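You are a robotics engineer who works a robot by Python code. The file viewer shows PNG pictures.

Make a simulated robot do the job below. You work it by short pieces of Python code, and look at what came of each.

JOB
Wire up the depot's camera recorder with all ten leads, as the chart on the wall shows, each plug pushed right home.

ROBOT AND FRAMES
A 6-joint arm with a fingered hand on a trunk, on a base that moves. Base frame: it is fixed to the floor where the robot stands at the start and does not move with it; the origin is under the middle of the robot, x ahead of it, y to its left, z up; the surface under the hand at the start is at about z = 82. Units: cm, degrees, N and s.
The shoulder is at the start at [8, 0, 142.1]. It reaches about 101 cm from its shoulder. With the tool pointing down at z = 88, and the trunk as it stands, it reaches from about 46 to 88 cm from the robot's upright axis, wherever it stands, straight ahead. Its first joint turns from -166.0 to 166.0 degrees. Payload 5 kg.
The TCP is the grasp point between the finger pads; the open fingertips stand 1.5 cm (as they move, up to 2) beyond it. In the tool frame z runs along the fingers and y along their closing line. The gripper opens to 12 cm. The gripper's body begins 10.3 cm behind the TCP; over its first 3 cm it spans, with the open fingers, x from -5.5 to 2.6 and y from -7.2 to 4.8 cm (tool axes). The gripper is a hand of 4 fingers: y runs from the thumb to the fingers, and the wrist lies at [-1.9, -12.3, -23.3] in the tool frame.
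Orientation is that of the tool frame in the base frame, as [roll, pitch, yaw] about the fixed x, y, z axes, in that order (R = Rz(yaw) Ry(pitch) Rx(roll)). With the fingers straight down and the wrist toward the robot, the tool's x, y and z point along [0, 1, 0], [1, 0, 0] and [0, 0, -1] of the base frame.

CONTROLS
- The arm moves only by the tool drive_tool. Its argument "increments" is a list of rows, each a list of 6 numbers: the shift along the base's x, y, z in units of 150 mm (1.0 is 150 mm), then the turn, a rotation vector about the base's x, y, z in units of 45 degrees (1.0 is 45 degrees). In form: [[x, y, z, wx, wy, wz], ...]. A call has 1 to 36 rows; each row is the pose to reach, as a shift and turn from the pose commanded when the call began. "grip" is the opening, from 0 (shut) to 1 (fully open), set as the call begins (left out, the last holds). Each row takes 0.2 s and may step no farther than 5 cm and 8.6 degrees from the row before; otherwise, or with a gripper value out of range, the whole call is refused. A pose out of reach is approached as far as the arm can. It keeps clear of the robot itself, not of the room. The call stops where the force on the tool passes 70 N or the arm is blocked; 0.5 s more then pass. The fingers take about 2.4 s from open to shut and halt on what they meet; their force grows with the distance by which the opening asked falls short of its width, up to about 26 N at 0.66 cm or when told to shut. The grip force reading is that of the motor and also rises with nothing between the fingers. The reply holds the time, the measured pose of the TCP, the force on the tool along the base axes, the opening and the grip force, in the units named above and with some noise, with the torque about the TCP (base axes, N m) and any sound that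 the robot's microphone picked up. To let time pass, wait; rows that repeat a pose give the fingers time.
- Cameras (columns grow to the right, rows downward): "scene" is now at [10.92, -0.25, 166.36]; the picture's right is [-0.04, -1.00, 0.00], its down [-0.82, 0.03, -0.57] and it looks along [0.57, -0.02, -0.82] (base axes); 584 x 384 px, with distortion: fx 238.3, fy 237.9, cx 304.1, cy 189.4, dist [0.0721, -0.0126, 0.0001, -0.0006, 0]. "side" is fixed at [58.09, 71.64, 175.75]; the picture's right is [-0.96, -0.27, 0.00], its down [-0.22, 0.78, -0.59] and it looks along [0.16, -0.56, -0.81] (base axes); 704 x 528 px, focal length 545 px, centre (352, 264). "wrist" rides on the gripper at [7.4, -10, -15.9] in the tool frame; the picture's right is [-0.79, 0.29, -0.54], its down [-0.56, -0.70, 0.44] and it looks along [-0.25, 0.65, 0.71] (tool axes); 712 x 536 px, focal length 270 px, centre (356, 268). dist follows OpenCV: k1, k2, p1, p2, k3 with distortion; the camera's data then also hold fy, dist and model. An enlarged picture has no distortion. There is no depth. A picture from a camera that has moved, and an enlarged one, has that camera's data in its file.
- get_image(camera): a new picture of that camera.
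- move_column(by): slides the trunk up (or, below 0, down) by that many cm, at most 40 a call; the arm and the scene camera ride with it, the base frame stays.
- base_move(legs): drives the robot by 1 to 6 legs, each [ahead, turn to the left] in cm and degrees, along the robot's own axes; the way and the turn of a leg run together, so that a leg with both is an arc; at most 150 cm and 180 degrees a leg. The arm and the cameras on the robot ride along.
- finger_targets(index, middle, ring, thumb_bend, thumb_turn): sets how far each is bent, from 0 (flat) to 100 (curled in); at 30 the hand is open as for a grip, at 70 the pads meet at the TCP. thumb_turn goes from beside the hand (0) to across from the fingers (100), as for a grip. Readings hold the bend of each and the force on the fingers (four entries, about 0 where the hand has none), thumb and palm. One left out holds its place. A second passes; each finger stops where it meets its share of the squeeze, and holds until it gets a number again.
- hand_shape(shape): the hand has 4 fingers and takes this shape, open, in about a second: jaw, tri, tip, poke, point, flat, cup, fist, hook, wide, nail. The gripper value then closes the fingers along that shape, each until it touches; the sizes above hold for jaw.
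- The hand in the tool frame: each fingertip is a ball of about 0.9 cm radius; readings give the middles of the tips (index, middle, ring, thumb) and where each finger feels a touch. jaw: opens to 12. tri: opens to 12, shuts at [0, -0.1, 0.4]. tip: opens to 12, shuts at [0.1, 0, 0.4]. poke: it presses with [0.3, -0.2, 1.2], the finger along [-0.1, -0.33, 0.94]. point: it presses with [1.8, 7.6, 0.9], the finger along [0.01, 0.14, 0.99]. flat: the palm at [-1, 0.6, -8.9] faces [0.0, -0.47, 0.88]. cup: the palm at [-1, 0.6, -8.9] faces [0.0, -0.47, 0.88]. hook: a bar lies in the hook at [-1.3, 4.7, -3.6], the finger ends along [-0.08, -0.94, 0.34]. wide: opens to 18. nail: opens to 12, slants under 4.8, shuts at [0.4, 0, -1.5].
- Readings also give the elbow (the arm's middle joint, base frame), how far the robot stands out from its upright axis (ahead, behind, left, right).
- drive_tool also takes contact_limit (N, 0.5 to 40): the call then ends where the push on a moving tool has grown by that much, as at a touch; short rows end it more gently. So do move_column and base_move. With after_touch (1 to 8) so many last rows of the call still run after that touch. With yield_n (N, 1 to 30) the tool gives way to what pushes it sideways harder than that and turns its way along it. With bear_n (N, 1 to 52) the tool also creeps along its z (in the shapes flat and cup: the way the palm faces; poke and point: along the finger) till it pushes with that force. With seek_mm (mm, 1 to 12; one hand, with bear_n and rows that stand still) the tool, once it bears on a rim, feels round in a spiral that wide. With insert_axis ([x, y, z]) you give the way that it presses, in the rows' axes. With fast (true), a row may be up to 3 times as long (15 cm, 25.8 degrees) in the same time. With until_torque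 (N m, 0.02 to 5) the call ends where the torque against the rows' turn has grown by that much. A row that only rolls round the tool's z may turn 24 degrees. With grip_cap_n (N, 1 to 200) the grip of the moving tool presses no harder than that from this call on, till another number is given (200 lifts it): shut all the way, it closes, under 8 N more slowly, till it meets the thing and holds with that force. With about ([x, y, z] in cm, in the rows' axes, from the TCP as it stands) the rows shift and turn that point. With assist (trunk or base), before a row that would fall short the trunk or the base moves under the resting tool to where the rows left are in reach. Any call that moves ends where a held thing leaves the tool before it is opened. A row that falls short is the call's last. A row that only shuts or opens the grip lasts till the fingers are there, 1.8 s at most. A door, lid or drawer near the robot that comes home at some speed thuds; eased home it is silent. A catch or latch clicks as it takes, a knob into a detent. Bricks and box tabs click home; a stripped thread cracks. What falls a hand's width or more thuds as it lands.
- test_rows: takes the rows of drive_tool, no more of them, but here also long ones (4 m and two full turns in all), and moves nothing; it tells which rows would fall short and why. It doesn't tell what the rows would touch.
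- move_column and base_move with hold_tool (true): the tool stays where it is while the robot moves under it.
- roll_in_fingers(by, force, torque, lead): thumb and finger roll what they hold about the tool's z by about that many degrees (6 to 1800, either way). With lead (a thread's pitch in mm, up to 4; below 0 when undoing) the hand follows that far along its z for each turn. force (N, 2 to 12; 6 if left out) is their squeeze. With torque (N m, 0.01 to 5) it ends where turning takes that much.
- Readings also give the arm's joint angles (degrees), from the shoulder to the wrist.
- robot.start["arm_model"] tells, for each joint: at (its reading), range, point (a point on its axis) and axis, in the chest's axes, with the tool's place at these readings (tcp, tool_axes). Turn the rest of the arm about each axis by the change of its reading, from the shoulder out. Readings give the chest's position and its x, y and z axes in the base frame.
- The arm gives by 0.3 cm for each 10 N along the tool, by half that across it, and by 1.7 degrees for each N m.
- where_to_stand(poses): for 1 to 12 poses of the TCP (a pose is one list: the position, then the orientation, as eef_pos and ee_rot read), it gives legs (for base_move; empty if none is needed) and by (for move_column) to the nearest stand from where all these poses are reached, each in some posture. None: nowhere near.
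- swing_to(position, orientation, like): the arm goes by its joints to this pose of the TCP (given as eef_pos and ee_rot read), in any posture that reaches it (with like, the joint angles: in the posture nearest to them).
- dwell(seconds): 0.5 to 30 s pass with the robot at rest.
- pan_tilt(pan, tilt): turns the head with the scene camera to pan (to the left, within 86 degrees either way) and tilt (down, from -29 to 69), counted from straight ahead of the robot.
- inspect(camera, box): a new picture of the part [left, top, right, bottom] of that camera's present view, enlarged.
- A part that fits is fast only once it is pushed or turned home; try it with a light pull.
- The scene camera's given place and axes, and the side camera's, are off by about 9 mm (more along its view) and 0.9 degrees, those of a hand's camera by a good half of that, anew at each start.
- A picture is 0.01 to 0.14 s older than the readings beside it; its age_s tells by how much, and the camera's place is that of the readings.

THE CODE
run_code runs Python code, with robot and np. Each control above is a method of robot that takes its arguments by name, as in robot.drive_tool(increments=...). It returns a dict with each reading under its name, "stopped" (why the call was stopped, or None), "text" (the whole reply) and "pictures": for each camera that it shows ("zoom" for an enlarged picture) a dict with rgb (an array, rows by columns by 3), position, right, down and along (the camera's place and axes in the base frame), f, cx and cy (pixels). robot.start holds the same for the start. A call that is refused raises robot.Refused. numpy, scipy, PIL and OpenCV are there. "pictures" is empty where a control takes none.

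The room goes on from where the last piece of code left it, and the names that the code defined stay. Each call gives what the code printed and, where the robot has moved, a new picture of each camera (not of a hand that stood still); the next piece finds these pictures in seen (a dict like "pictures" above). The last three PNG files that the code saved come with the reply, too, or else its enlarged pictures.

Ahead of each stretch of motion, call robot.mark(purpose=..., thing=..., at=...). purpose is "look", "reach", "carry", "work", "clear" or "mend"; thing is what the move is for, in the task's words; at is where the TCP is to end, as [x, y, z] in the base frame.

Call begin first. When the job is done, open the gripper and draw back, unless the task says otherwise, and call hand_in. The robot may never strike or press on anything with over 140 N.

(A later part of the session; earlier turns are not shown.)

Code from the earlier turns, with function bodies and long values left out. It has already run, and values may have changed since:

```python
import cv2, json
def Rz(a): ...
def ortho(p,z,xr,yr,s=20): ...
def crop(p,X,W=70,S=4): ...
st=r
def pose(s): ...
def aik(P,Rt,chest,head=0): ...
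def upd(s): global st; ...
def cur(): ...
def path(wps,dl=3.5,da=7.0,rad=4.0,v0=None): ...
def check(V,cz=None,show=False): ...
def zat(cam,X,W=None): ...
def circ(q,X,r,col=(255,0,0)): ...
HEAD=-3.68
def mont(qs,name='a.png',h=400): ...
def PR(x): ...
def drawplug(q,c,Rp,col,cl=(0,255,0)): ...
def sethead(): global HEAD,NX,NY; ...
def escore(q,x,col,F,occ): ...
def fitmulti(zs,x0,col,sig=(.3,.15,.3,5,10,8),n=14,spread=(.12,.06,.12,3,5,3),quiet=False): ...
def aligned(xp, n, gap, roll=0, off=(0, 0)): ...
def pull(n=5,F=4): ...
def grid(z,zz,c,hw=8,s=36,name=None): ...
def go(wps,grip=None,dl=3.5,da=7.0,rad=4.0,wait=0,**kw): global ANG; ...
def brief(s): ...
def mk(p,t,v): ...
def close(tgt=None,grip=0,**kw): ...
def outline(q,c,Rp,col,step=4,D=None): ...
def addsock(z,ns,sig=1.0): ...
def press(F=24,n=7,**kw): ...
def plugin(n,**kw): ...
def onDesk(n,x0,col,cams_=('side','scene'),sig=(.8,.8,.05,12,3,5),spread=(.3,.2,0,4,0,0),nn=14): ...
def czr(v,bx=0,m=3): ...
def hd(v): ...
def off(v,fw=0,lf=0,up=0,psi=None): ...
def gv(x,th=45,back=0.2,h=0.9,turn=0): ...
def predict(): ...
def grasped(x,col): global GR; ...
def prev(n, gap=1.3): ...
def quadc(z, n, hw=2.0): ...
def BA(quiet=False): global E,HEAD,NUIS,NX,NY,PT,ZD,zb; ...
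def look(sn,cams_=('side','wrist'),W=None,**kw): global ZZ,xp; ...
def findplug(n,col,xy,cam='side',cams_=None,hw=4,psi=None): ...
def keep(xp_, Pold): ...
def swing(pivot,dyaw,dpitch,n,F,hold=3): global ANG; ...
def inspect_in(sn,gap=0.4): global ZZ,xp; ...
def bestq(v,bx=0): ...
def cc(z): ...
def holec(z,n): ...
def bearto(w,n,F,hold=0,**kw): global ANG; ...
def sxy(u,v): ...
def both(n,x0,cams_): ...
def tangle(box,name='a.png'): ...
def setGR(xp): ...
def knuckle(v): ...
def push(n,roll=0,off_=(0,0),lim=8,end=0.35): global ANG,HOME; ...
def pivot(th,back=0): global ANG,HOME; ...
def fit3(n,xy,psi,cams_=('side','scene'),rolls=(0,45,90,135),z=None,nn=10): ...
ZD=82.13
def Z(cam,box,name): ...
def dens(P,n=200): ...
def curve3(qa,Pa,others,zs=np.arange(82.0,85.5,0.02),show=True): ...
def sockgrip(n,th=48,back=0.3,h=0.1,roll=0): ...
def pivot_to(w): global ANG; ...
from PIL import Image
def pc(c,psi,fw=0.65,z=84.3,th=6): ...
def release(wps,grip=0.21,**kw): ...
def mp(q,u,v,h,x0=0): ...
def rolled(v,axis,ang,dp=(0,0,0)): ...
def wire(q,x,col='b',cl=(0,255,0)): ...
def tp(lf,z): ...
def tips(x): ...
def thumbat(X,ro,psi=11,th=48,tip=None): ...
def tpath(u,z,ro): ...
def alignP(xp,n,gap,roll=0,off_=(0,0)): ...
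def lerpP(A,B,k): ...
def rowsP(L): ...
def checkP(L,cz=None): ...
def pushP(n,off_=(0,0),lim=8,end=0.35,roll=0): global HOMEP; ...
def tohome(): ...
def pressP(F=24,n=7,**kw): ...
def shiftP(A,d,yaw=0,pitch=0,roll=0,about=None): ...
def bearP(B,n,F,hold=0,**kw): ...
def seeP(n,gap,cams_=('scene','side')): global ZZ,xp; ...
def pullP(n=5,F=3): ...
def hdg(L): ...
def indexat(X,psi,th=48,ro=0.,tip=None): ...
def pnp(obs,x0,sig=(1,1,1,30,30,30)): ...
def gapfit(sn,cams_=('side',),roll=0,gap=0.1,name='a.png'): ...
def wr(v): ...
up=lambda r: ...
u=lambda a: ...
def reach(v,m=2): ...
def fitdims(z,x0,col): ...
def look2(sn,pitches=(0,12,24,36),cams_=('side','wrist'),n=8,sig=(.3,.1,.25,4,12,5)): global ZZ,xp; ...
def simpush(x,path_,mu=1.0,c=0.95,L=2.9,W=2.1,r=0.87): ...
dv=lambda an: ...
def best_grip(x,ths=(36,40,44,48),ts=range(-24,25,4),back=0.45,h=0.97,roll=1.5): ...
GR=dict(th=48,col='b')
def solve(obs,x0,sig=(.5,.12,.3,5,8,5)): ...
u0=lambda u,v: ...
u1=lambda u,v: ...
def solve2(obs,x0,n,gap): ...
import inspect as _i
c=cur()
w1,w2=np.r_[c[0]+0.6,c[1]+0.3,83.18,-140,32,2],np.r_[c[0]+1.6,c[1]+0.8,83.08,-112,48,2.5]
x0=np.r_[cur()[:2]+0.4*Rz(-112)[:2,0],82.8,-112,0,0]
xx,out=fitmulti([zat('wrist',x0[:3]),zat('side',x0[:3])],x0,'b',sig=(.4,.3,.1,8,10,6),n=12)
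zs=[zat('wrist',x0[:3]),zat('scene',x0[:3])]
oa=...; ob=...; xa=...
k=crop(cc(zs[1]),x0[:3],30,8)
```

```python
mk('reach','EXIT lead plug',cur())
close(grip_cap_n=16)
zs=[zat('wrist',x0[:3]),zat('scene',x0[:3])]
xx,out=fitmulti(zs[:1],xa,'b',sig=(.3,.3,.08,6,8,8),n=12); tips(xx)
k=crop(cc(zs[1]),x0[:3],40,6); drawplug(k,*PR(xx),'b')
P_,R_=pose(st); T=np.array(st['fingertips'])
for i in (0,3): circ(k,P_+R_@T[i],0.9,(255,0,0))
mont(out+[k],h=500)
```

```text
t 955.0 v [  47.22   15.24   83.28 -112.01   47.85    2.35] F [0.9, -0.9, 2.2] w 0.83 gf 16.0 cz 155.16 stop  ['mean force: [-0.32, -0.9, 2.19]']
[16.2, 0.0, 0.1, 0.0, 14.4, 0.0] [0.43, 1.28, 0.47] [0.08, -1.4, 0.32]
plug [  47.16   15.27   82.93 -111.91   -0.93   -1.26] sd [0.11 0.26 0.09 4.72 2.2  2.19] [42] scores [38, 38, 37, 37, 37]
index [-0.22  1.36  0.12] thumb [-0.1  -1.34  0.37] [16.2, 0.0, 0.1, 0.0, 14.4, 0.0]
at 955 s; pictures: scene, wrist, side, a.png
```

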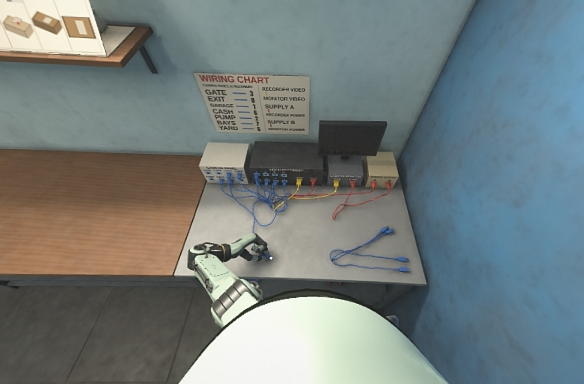

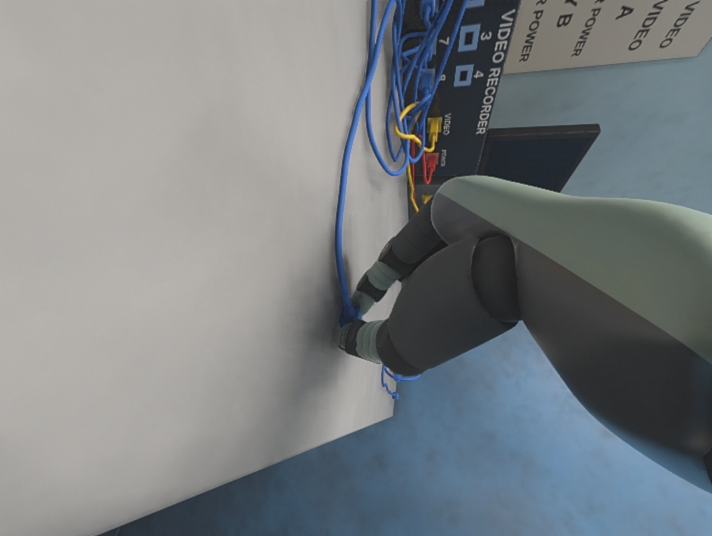

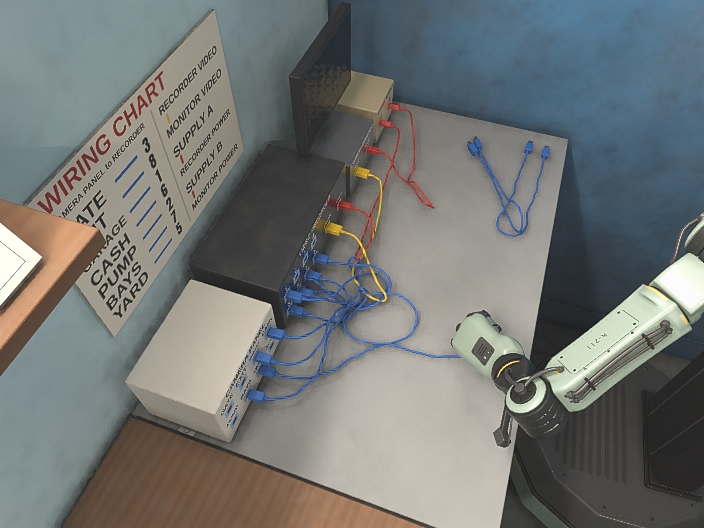

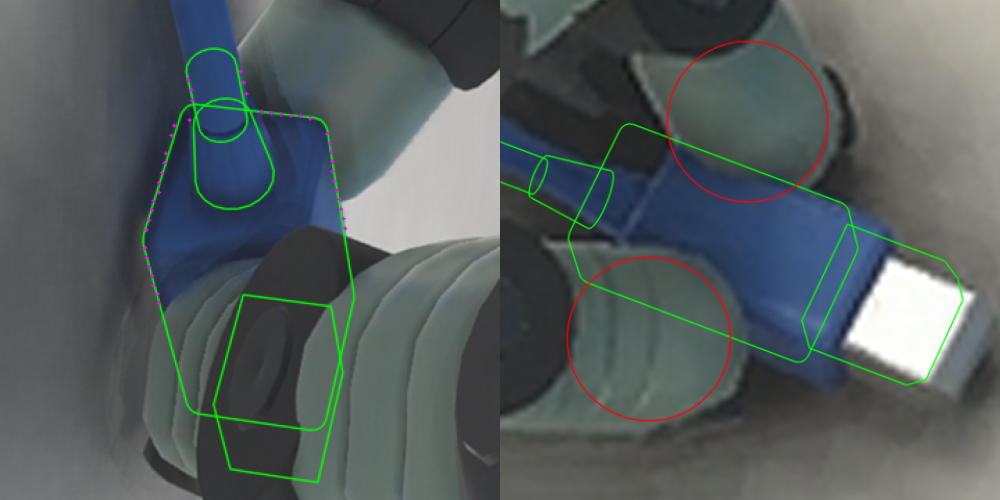

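```python
xg=xx.copy(); xg[:2]+=0.25*Rz(xx[3])[:2,0]; xg[2]=82.88
GR['th']=48; GR['col']='b'; setGR(xg)
tg=prev('EXIT',1.0); print(tg,czr(tg))
c=cur()
w1=np.r_[c[0]+1.5,c[1]+1.5,88,-104,48,2]
w2=np.r_[60,30,95,-50,48,1]
print(czr(w1),czr(w2))
mk('carry','EXIT lead plug',tg)
go([w1,w2],contact_limit=5)
upd(robot.move_column(by=-18,hold_tool=True)); brief(st); print(st['finger forces'],st['fingertips'][0],st['fingertips'][3])
```

```text
in hand [ 0.41 -0.   -0.29] theta_eff 48.8
[82.356 39.829 90.987 -6.149 48.781  7.695] (120, 147)
(137, 156) (126, 156)
rows 12 margin 20.6 elbow z 116 max dq 9.0 end [-47.  13.  76. -52. -57.   7.]
t 964.8 v [ 60.06  29.93  95.   -49.73  48.11   1.14] F [-0.6, 0.6, 0.1] w 0.83 gf 16.0 cz 155.04 stop  []
t 968.1 v [ 59.95  30.    95.08 -49.73  48.11   1.14] F [-0.4, 0.2, 0.6] w 0.84 gf 15.7 cz 137.05 stop  []
[15.0, 0.0, 0.0, 0.0, 15.1, 0.0] [0.19, 1.33, 0.48] [0.08, -1.4, 0.32]
at 968 s; pictures: scene, wrist, side
```

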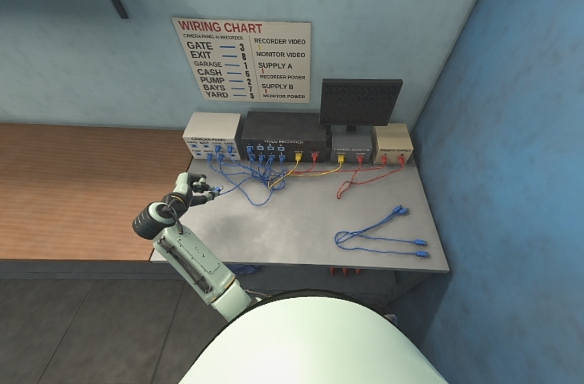

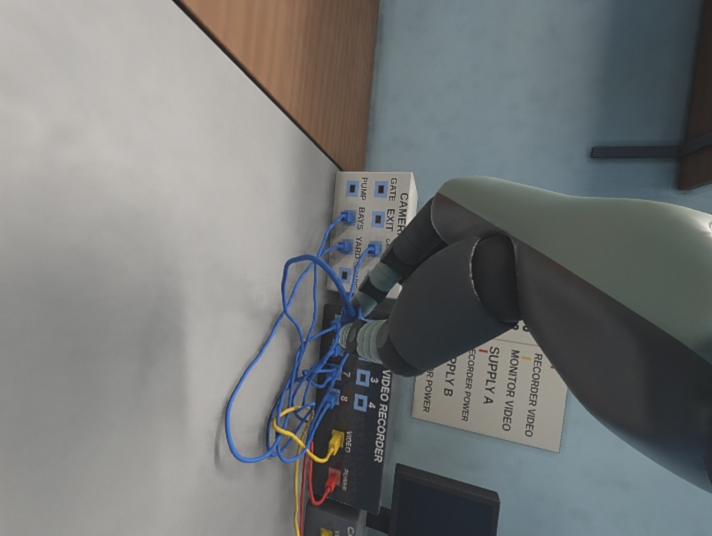

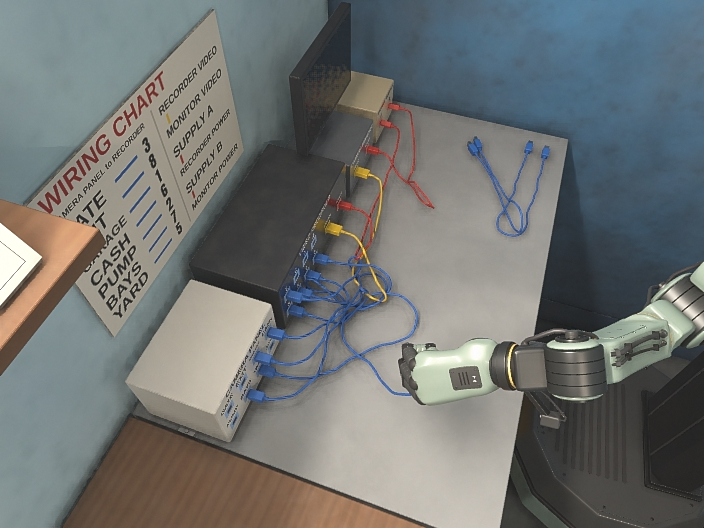

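```python
xq,out=fitmulti([zat('wrist',predict()[:3]),zat('scene',predict()[:3])][:1],predict(),'b',sig=(.15,.1,.15,3,10,6),n=8); print(predict().round(2)); tips(xq)
tg=prev('EXIT',1.0); tg[5]=min(tg[5],4); print(tg)
go([off(tg,-7,-1,2.5,psi=HEAD)+[0,0,0,-6,0,0],tg],contact_limit=4)
upd(robot.dwell(seconds=0.5)); look2('EXIT',pitches=(0,12))
```

```text
plug [ 60.05  29.85  94.9  -49.8    2.41  -7.08] sd [0.17 0.06 0.06 3.   2.07 1.58] [40] scores [33, 33, 33, 33, 33]
[ 60.12  29.72  94.77 -50.72  -0.62  -2.82]
index [-0.24  1.35  0.09] thumb [-0.28 -1.38  0.23] [15.0, 0.0, 0.0, 0.0, 15.1, 0.0]
[82.27  39.831 90.895 -2.652 48.785  3.943]
rows 10 margin 40.1 elbow z 99 max dq 12.0 end [-25.  40.  55.  27. -38. -90.]
t 978.6 v [82.15 39.77 90.82 -2.99 48.86  3.96] F [-0.2, -0.2, -0.3] w 0.75 gf 15.9 cz 137.06 stop  []
0 [82.49 39.72 90.35 -5.64  2.49 -2.68] 93.0
12 [82.5  39.72 90.35 -5.6   2.43 -2.54] 93.0
EXIT tip rel [-1.11 -0.16 -0.12] body front rel [-2.49 -0.11 -0.18] ang [-2.   2.5 -2.7]
index [-0.53  1.24  0.36] thumb [-0.38 -1.33  0.47] [14.8, 0.1, 0.0, 0.0, 14.7, 0.0]
at 979 s; pictures: scene, wrist, side, a.png
```

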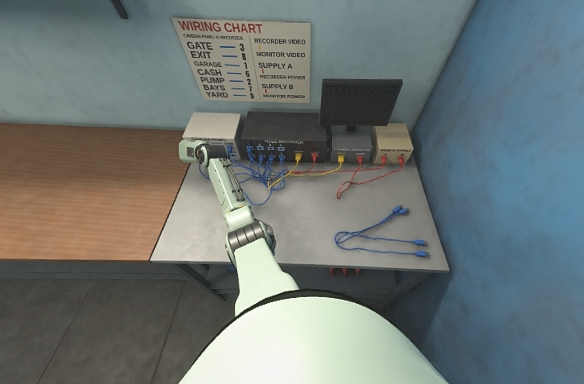

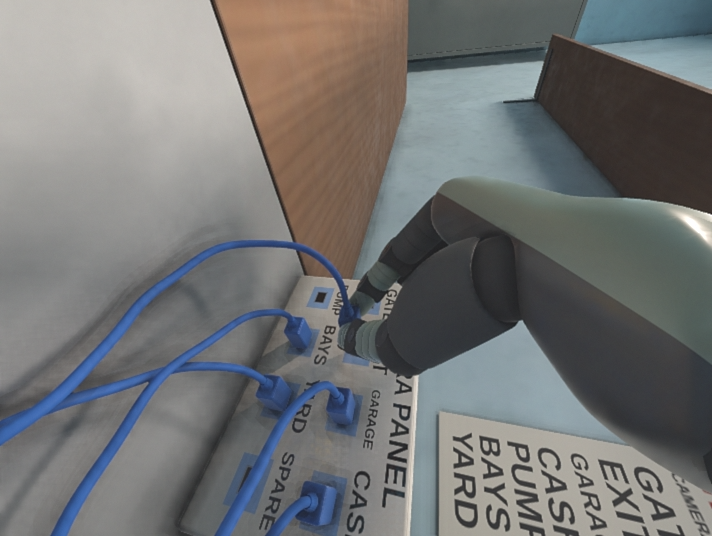

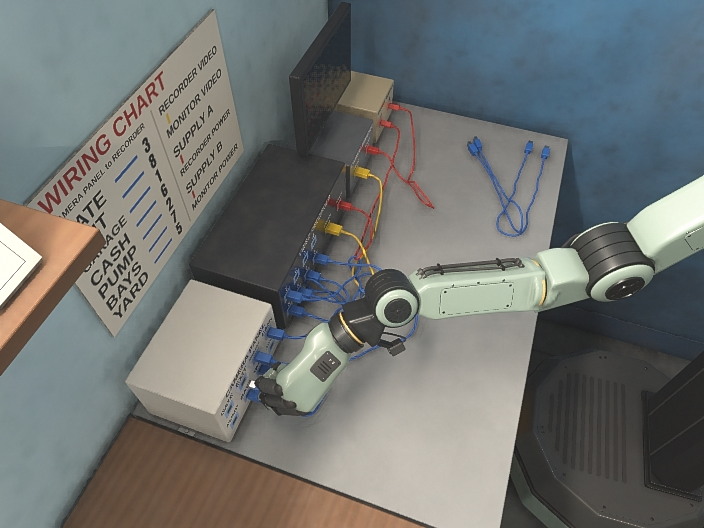

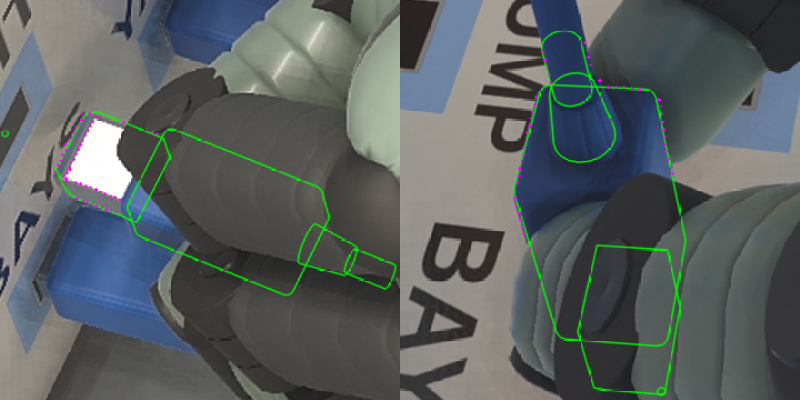

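```python
ok=push('EXIT',lim=6,end=0.4); print(ok, st['finger forces'],st['fingertips'][0],st['fingertips'][3])
```

```text
rows 7 margin 44.0 elbow z 109 max dq 4.0 end [-23.  45.  46.  37. -37. -98.]
t 981.3 v [84.12 39.81 91.13 -0.97 46.3   6.66] F [-1.6, 0.6, 0.8] w 0.86 gf 15.3 cz 137.06 stop stopped in row 7: the force on the tool changed by as much as was asked; the commanded pose now lies on the ro []
to home [-0.52  0.13  0.04] knuckle room 1.04
True [15.6, 0.0, 0.1, 0.1, 16.0, 0.0] [0.34, 1.35, 0.55] [0.28, -1.53, 0.29]
at 981 s; pictures: scene, wrist, side
```

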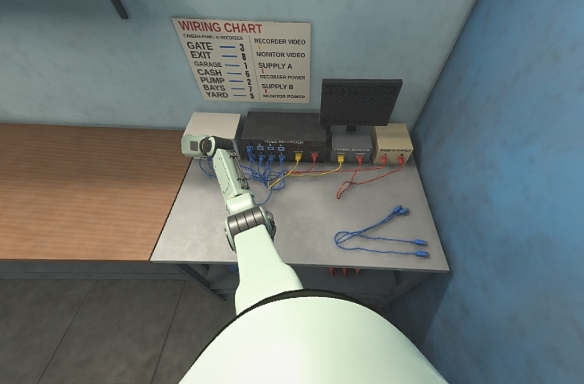

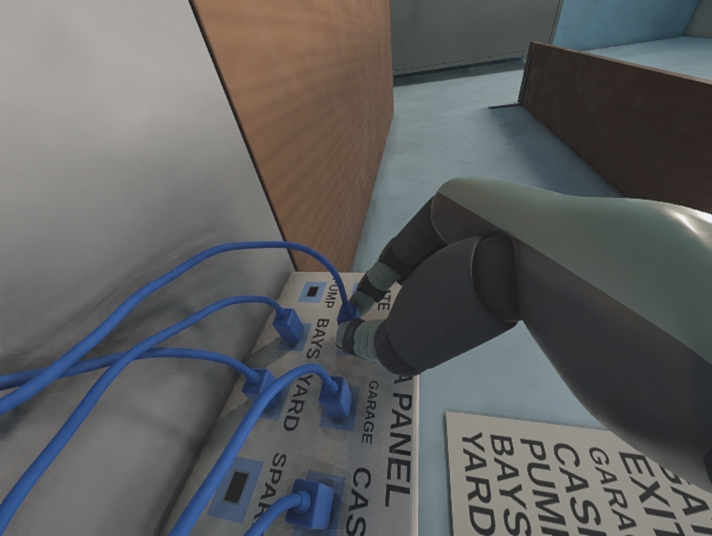

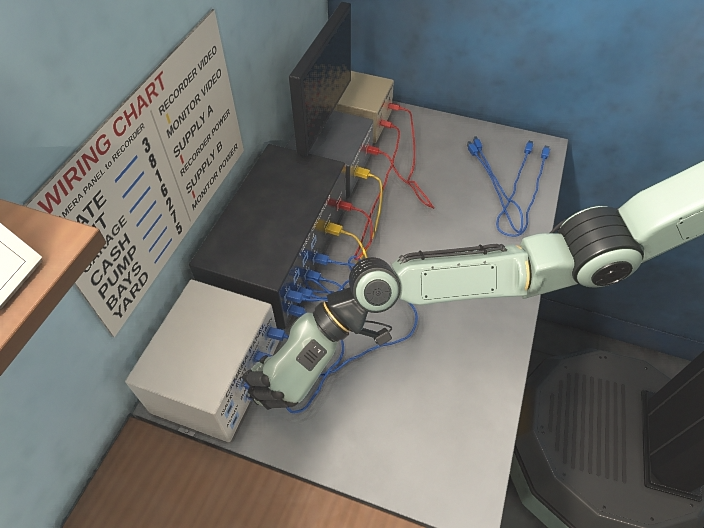

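```python
snap=press(24,7,grip=0,grip_cap_n=200); print(snap,st['fingertips'][0],st['fingertips'][3])
```

```text
t 982.8 v [84.84 39.78 91.12 -0.64 45.88  6.5 ] F [-24.1, -2.8, 4.0] w 0.76 gf 26.3 cz 137.15 stop  ['mean force: [-14.8, -1.05, 1.58]', 'heard: snap']
to home [0.21 0.14 0.03] [26.0, 0.0, 0.0, 0.0, 31.1, 0.0]
True [0.31, 1.2, 0.49] [0.38, -1.39, 0.25]
at 983 s; pictures: scene, wrist, side
```

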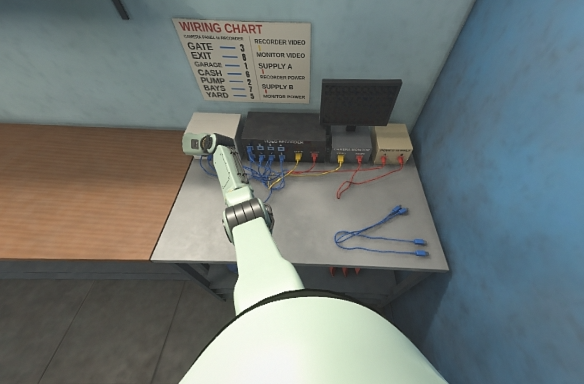

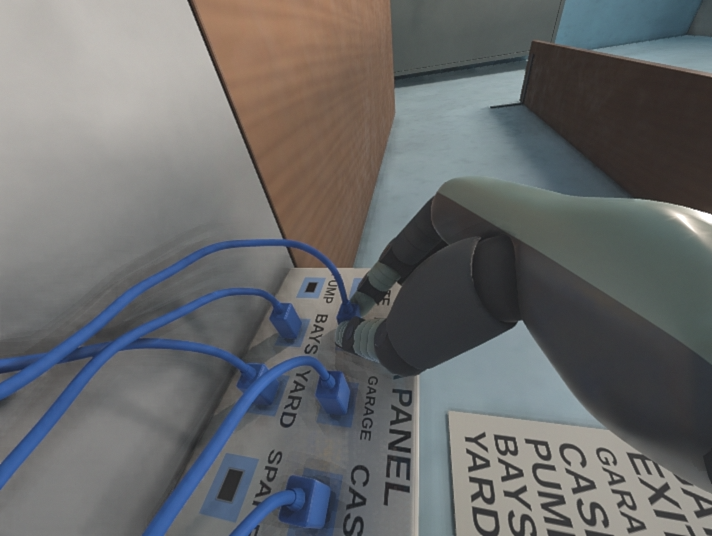

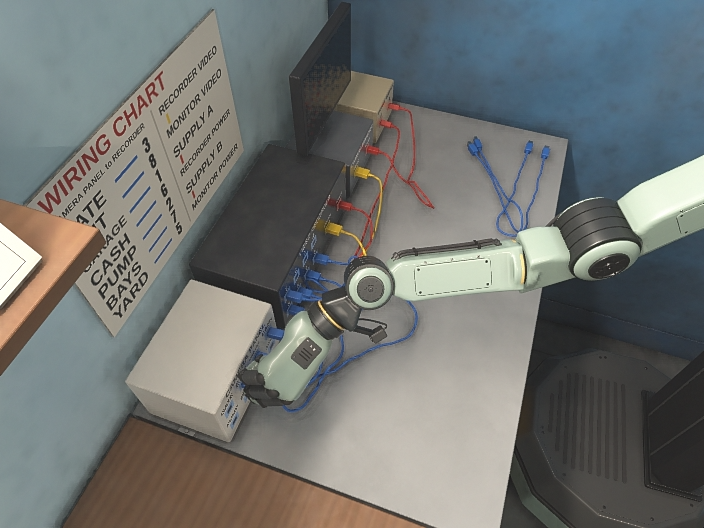

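```python
pull(5,3)
p1=Z('side',[440,120,590,250],'a.png')
p2=Z('scene',[325,195,440,270],'b.png')
```

```text
t 984.1 v [84.57 39.63 91.01 -1.26 46.4   6.65] F [6.5, -2.6, -2.1] w 0.65 gf 25.8 cz 137.14 stop  ['mean force: [-1.75, -0.51, -0.33]']
pull adv [-0.27 -0.17 -0.11]
at 984 s; pictures: scene, wrist, side, a.png, b.png
```

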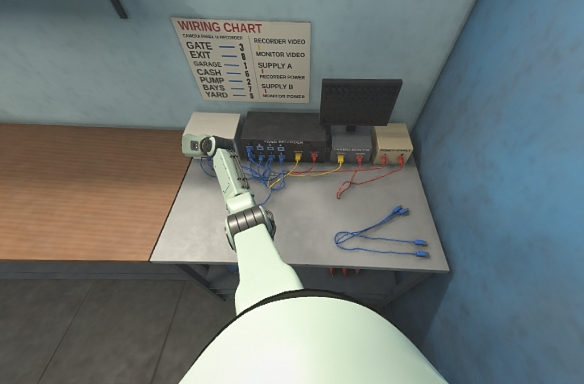

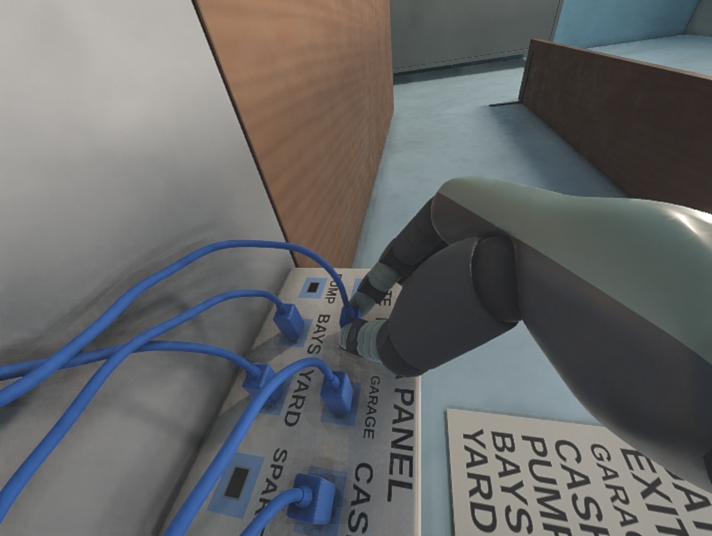

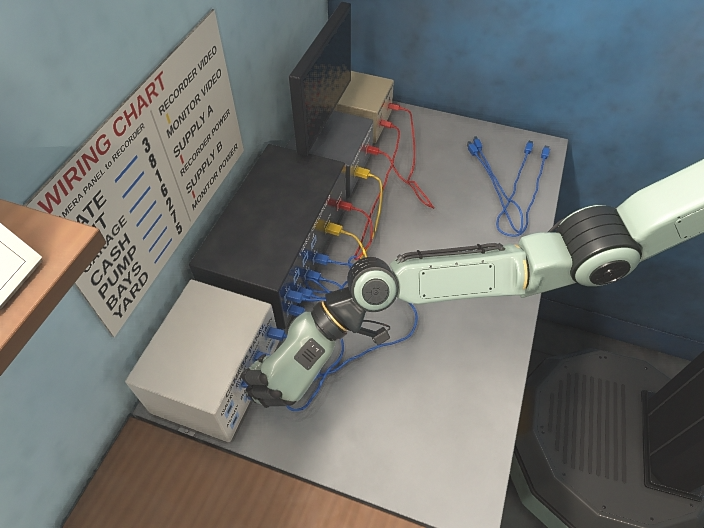

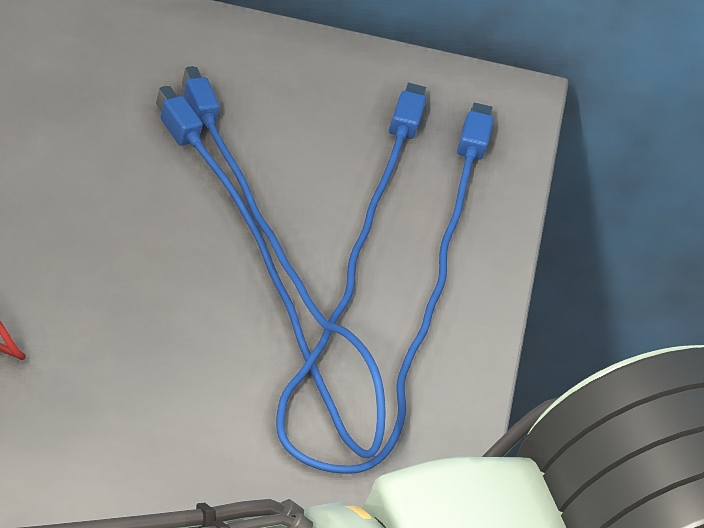

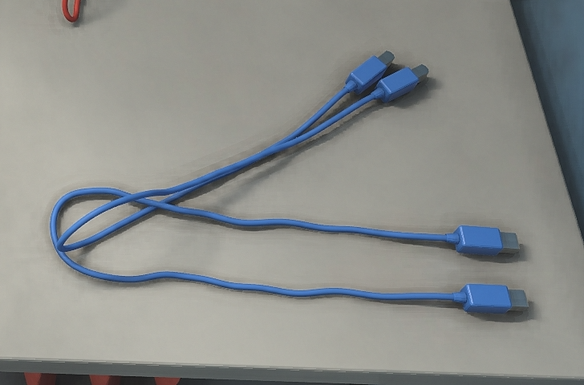

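```python
res={}
outs=[]
for n,xy,ps in [('P1',(44.5,-41),-95),('P2',(40.3,-40),-95)]:
    xx,o=findplug(n,'b',xy,cam='side',cams_=('side',),hw=2,psi=ps); res[n]=xx; outs+=o
mont(outs,h=400)
z=zat('scene',np.array([47,-13,82.4]),W=50); Image.fromarray(np.asarray(z['rgb']).astype(np.uint8)).save('/tmp/b.png')
z2=zat('side',np.array([47,-13,82.4]),W=80); Image.fromarray(np.asarray(z2['rgb']).astype(np.uint8)).save('/tmp/c.png')
```

```text
plug [ 44.39 -41.28  82.79 -95.58  -2.96   4.32] sd [0.01 0.06 0.04 0.25 0.54 0.77] [129] scores [124, 124, 124, 124, 124]
plug [ 40.24 -40.52  82.79 -93.86  -2.69   3.33] sd [0.01 0.06 0.04 0.25 0.52 0.82] [131] scores [126, 125, 125, 125, 125]
at 984 s; pictures: a.png, b.png, c.png
```

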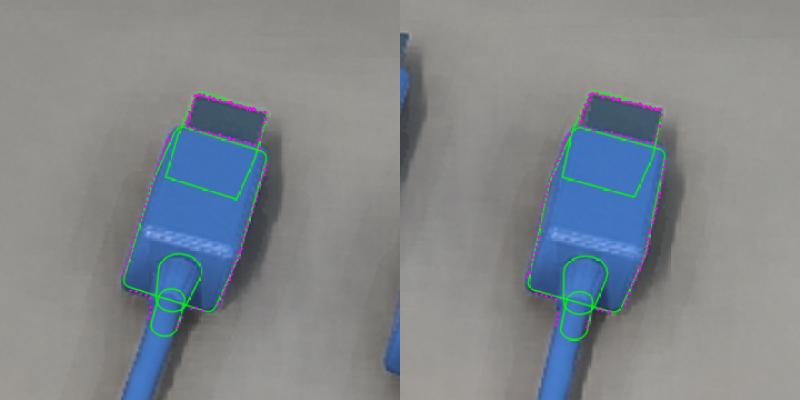

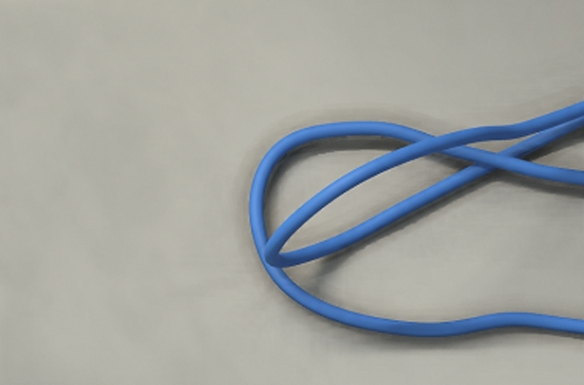

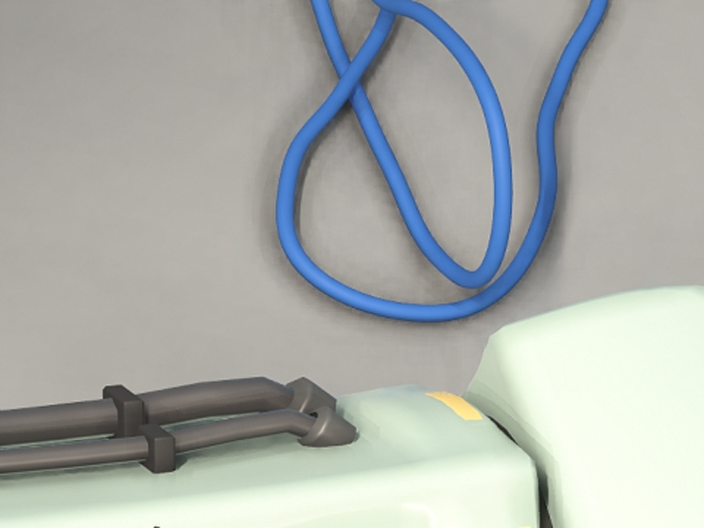

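```python
zs_=cc(zat('side',np.array([59,-36,82.8]))); zc_=cc(zat('scene',np.array([59,-36,82.8])))
s=40
im1=ortho(zs_,83.1,(53,65),(-42,-30),s); im2=ortho(zc_,83.1,(53,65),(-42,-30),s)
Image.fromarray(np.hstack([im1,im2]).astype(np.uint8)).save('/tmp/a.png')
q1=cc(dict(p1,cam='side')); q2=cc(dict(p2,cam='scene'))
s=14
im1=ortho(q1,82.4,(34,66),(-46,-4),s); im2=ortho(q2,82.4,(34,66),(-46,-4),s)
for im in (im1,im2):
    for X in range(35,66,5): cv2.line(im,(0,int((66-X)*s)),(10,int((66-X)*s)),(255,0,0),1); cv2.putText(im,str(X),(12,int((66-X)*s)+4),0,0.4,(255,0,0))
    for Y in range(-45,-4,5): cv2.line(im,(int((-4-Y)*s),0),(int((-4-Y)*s),10),(255,0,0),1); cv2.putText(im,str(Y),(int((-4-Y)*s)-12,22),0,0.4,(255,0,0))
Image.fromarray(np.hstack([im1,im2]).astype(np.uint8)).save('/tmp/b.png')
```

```text
at 984 s; pictures: a.png, b.png
```

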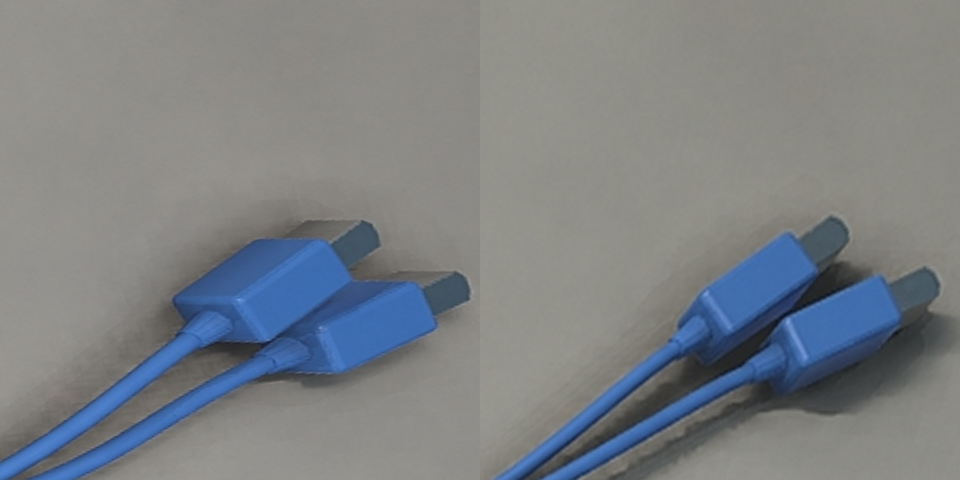

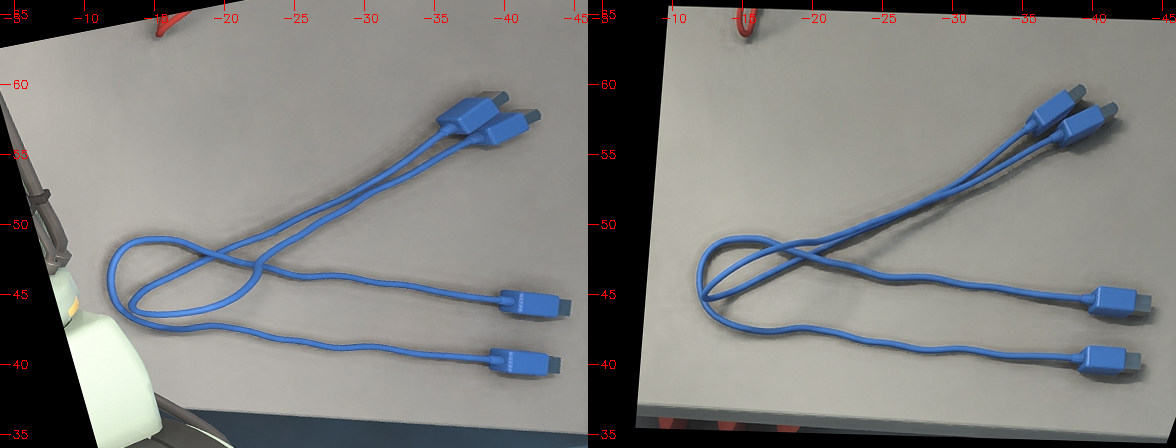

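```python
outs=[]
for n,x0 in [('A',[58.0,-36.6,82.88,-48,0,90]),('B',[57.1,-38.8,82.88,-62,0,90])]:
    xx,o=onDesk(n+'6',np.array(x0,float),'b',('side',),sig=(.5,.5,.04,10,3,6),spread=(.2,.2,0,5,0,0),nn=16); res[n]=xx; outs+=o
    k=crop(zc_,xx[:3],100,2); drawplug(k,*PR(xx),'b'); outs.append(k)
mont(outs,h=330)
xB=res['B']
for th in (0,15,30,45):
    g=gv(xB,th,-2.3,1.0); r=np.r_[42.7,-36,84,-92,th,22]
    print(th,czr(g),czr(r),wr(g),wr(r))
for n in ('P1','P2'): print(n,czr(gv(res[n],48,.45,.95)),wr(gv(res[n],48,.45,.95)))
print(czr(sockgrip('PUMP')),czr(sockgrip('2')),czr(sockgrip('3')),czr(sockgrip('GATE')))
```

```text
plug [ 57.76 -36.76  82.89 -56.61  -1.91  91.07] sd [0.01 0.05 0.04 0.53 0.58 1.7 ] [100] scores [86, 85, 85, 85, 84]
plug [ 56.82 -38.89  82.88 -65.96  -2.35  89.93] sd [0.01 0.05 0.04 0.34 0.67 1.26] [95] scores [80, 80, 80, 80, 80]
0 (121, 149) (106, 156) (array([ 47.3, -47.8, 106.9]), array([ 45.6, -38.4,  99.5]), array([ 61.5, -43.3,  83.6])) (array([ 22.3, -37.3, 101.4]), array([ 27.6, -28.1,  95.4]), array([ 44.7, -39.7,  85.4]))
15 (126, 156) (106, 156) (array([ 44.8, -42.1, 106.6]), array([ 44. , -34.7,  97. ]), array([ 61.4, -43.1,  84.5])) (array([ 22.7, -31.1, 101.1]), array([ 28.6, -24.2,  93.1]), array([ 44.4, -39.5,  86.2]))
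30 (124, 156) (109, 156) (array([ 42.4, -36.7, 104.7]), array([ 42.7, -31.8,  93.6]), array([ 61.2, -42.7,  85.4])) (array([ 23.6, -25.2,  99.4]), array([ 30., -21.,  90.]), array([ 44.1, -39. ,  87. ]))
45 (115, 156) (113, 154) (array([ 40.3, -31.9, 101.3]), array([ 41.8, -29.8,  89.5]), array([ 61. , -42.1,  86. ])) (array([ 25. , -20. ,  96.3]), array([ 31.6, -18.9,  86.2]), array([ 43.8, -38.3,  87.6]))
P1 (107, 156) (array([ 33.8, -23.4, 100.4]), array([ 36.1, -22.9,  88.6]), array([ 46.7, -43.2,  86.1]))
P2 (106, 156) (array([ 29.1, -22.9, 100.4]), array([ 31.4, -22.4,  88.6]), array([ 42.6, -42.4,  86.1]))
(113, 133) (124, 155) (124, 155) (109, 138)
at 984 s; pictures: a.png
```

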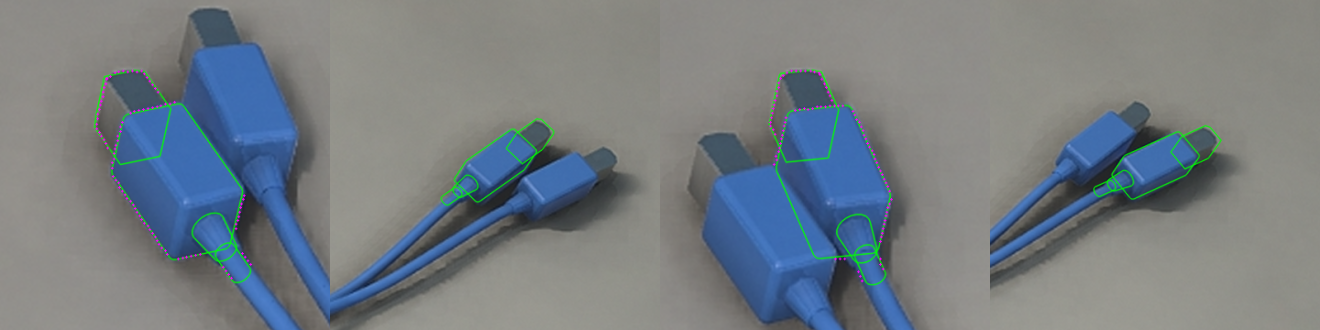

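```python
g=gv(xB,15,-2.25,1.0); g[5]=1
hv=off(g,0.3,0,10.2)
release([np.r_[74,33,100,-10,42,2],np.r_[62,-15,100,-45,22,1],hv],grip=0.2)
mk('reach','lead plug',g)
upd(robot.move_column(by=-7)); brief(st)
xw,out=fitmulti([zat('wrist',xB[:3])],xB,'b',sig=(.4,.4,.04,4,2,4),n=10); tips(xw); mont(out,h=450)
```

```text
rows 32 margin 14.0 elbow z 100 max dq 11.0 end [ 49.  31.  87.  32. -91. -70.]
t 992.6 v [ 57.49 -40.98  93.45 -65.79  14.8    1.16] F [0.1, -0.2, -0.1] w 2.53 gf 0.0 cz 137.2 stop  []
t 994.0 v [ 57.51 -41.11  86.54 -65.89  15.     1.16] F [-0.4, -0.1, 0.2] w 2.53 gf 0.0 cz 130.15 stop  []
plug [ 56.59 -38.76  83.27 -61.34  -5.65  87.07] sd [0.08 0.03 0.1  0.52 0.89 1.33] [150] scores [72, 71, 71, 71, 71]
index [2.67 1.9  3.3 ] thumb [ 2.37 -2.53  3.24] [0.0, 0.1, 0.1, 0.1, 0.1, 0.1]
at 994 s; pictures: scene, wrist, side, a.png
```

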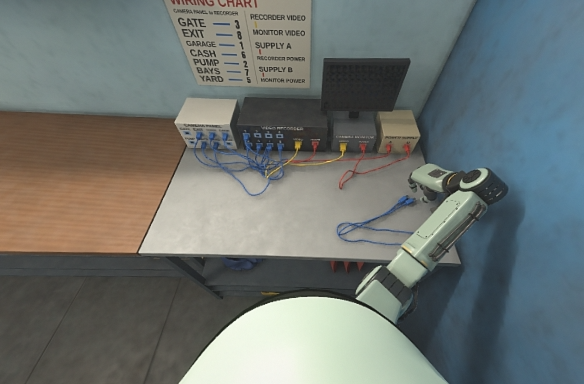

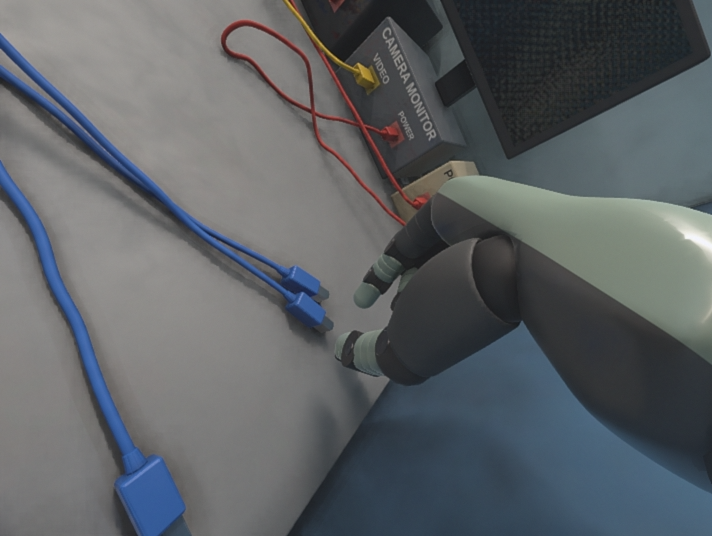

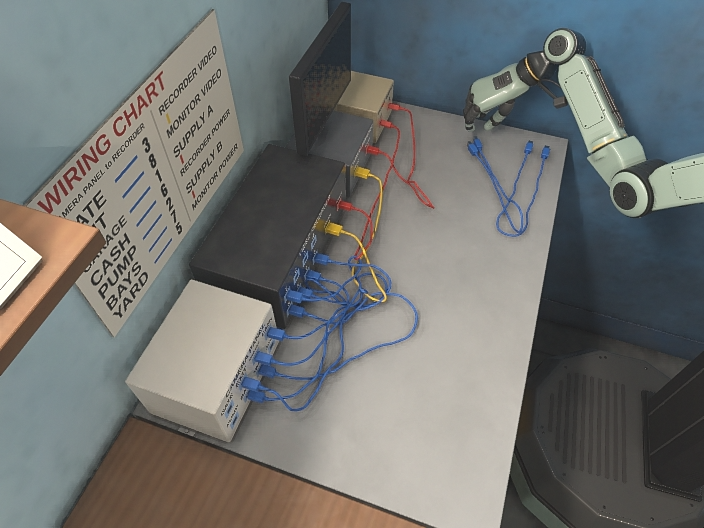

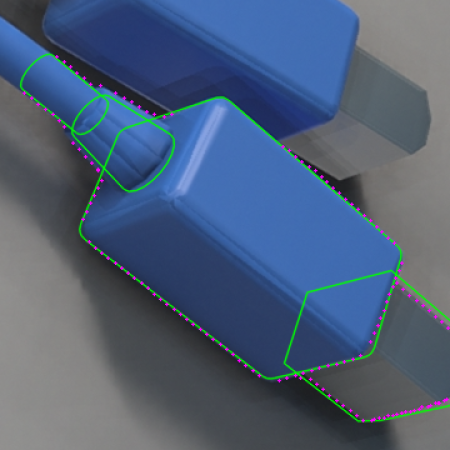

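```python
xB2=np.r_[56.85,-38.87,82.88,-64.5,-2,90]
g=gv(xB2,15,-2.3,1.03); g[5]=1.5
go([off(g,0.15,0,1.2),g],grip=0.14,contact_limit=2.5,dl=2); tips(xB2)
if cur()[2]<ZD+1.25:
    close(grip_cap_n=8); tips(xB2)
z=zat('wrist',xB2[:3]+[0.6,-1.2,0],W=150); Image.fromarray(np.asarray(z['rgb']).astype(np.uint8)).save('/tmp/a.png')
```

```text
rows 4 margin 23.9 elbow z 97 max dq 2.0 end [ 49.  29.  84.  33. -88. -73.]
t 995.8 v [ 57.86 -40.79  83.13 -64.41  14.9    1.45] F [0.4, -2.1, 0.9] w 1.71 gf 0.1 cz 130.16 stop  []
index [2.02 1.79 0.21] thumb [ 2.29 -1.76  0.28] [0.4, 0.0, 0.1, 0.0, 0.9, 0.0]
t 997.3 v [ 57.85 -40.75  83.12 -64.39  14.91   1.55] F [-0.1, 1.6, 2.9] w 0.36 gf 5.5 cz 130.15 stop  ['mean force: [0.55, 0.06, 2.07]']
[9.4, 0.0, 0.1, 0.0, 7.3, 0.1] [0.16, 1.05, 0.51] [-0.01, -1.06, 0.3]
index [2.05 1.15 0.18] thumb [ 2.17 -0.97  0.37] [9.4, 0.0, 0.1, 0.0, 7.3, 0.1]
at 998 s; pictures: scene, wrist, side, a.png
```

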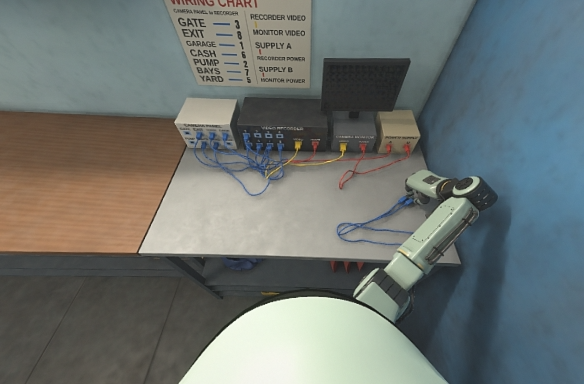

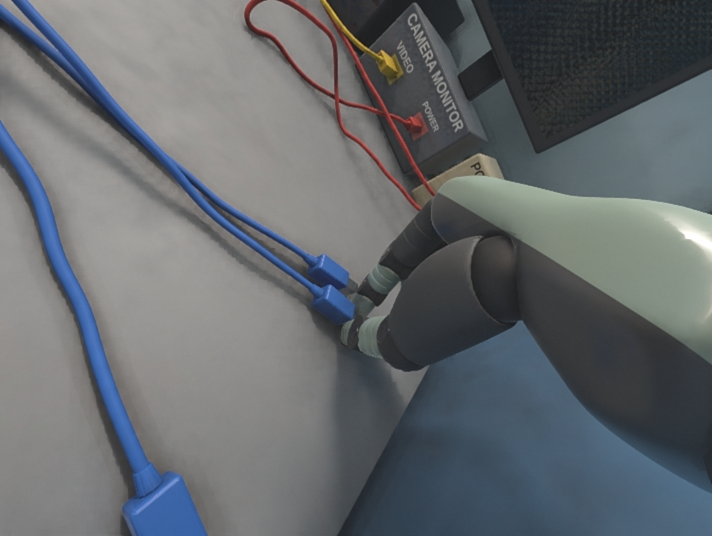

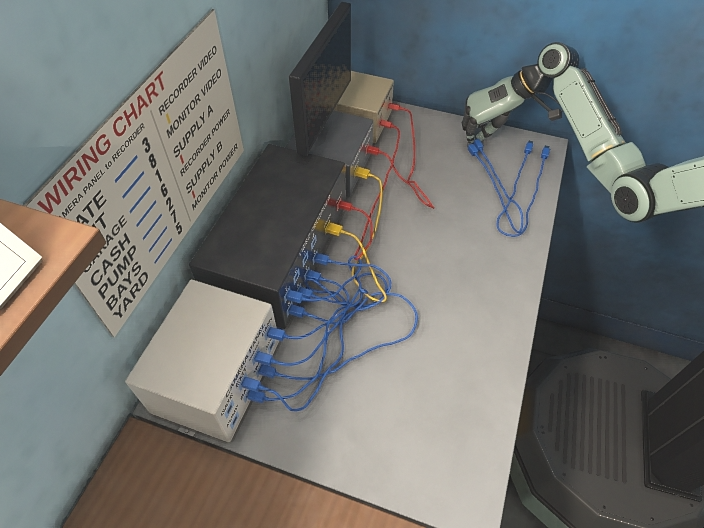

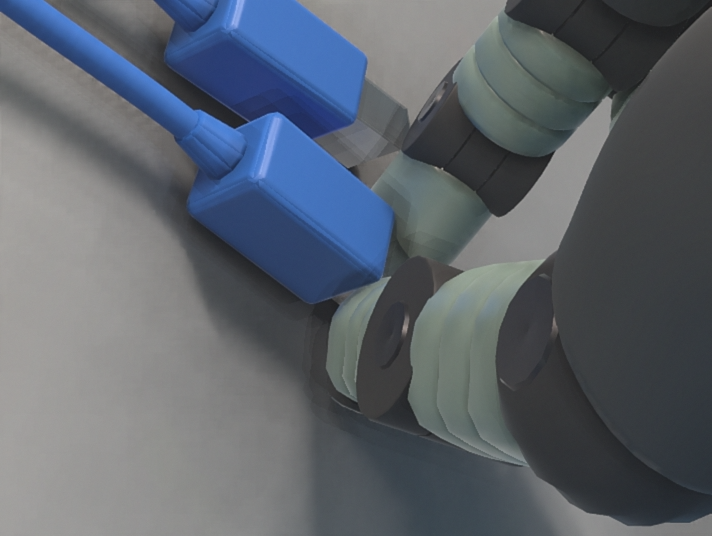

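```python
c=cur()
w1=off(c,0.0,-1.2,3.0)
w2=np.r_[49.5,-40.5,88.5,-80,15,18]
w3=np.r_[42.9,-37.2,86.6,-92,15,38]
mk('carry','lead plug',w3)
go([w1,w2,w3],dl=2.5,da=6,contact_limit=4)
print(st['finger forces'],st['fingertips'][0],st['fingertips'][3])
p1=Z('side',[440,120,590,250],'a.png')
p2=Z('scene',[325,180,450,262],'b.png')
```

```text
rows 11 margin 23.7 elbow z 89 max dq 6.0 end [ 71.  -5. 115.  63. -65. -72.]
t 1005.4 v [ 42.92 -37.28  86.6  -92.09  15.13  37.82] F [0.7, -0.2, -0.4] w 0.32 gf 3.8 cz 130.15 stop  []
[3.3, 0.1, 0.0, 0.0, 3.3, 0.0] [0.16, 1.18, 0.53] [-0.07, -1.09, 0.46]
at 1005 s; pictures: scene, wrist, side, a.png, b.png
```

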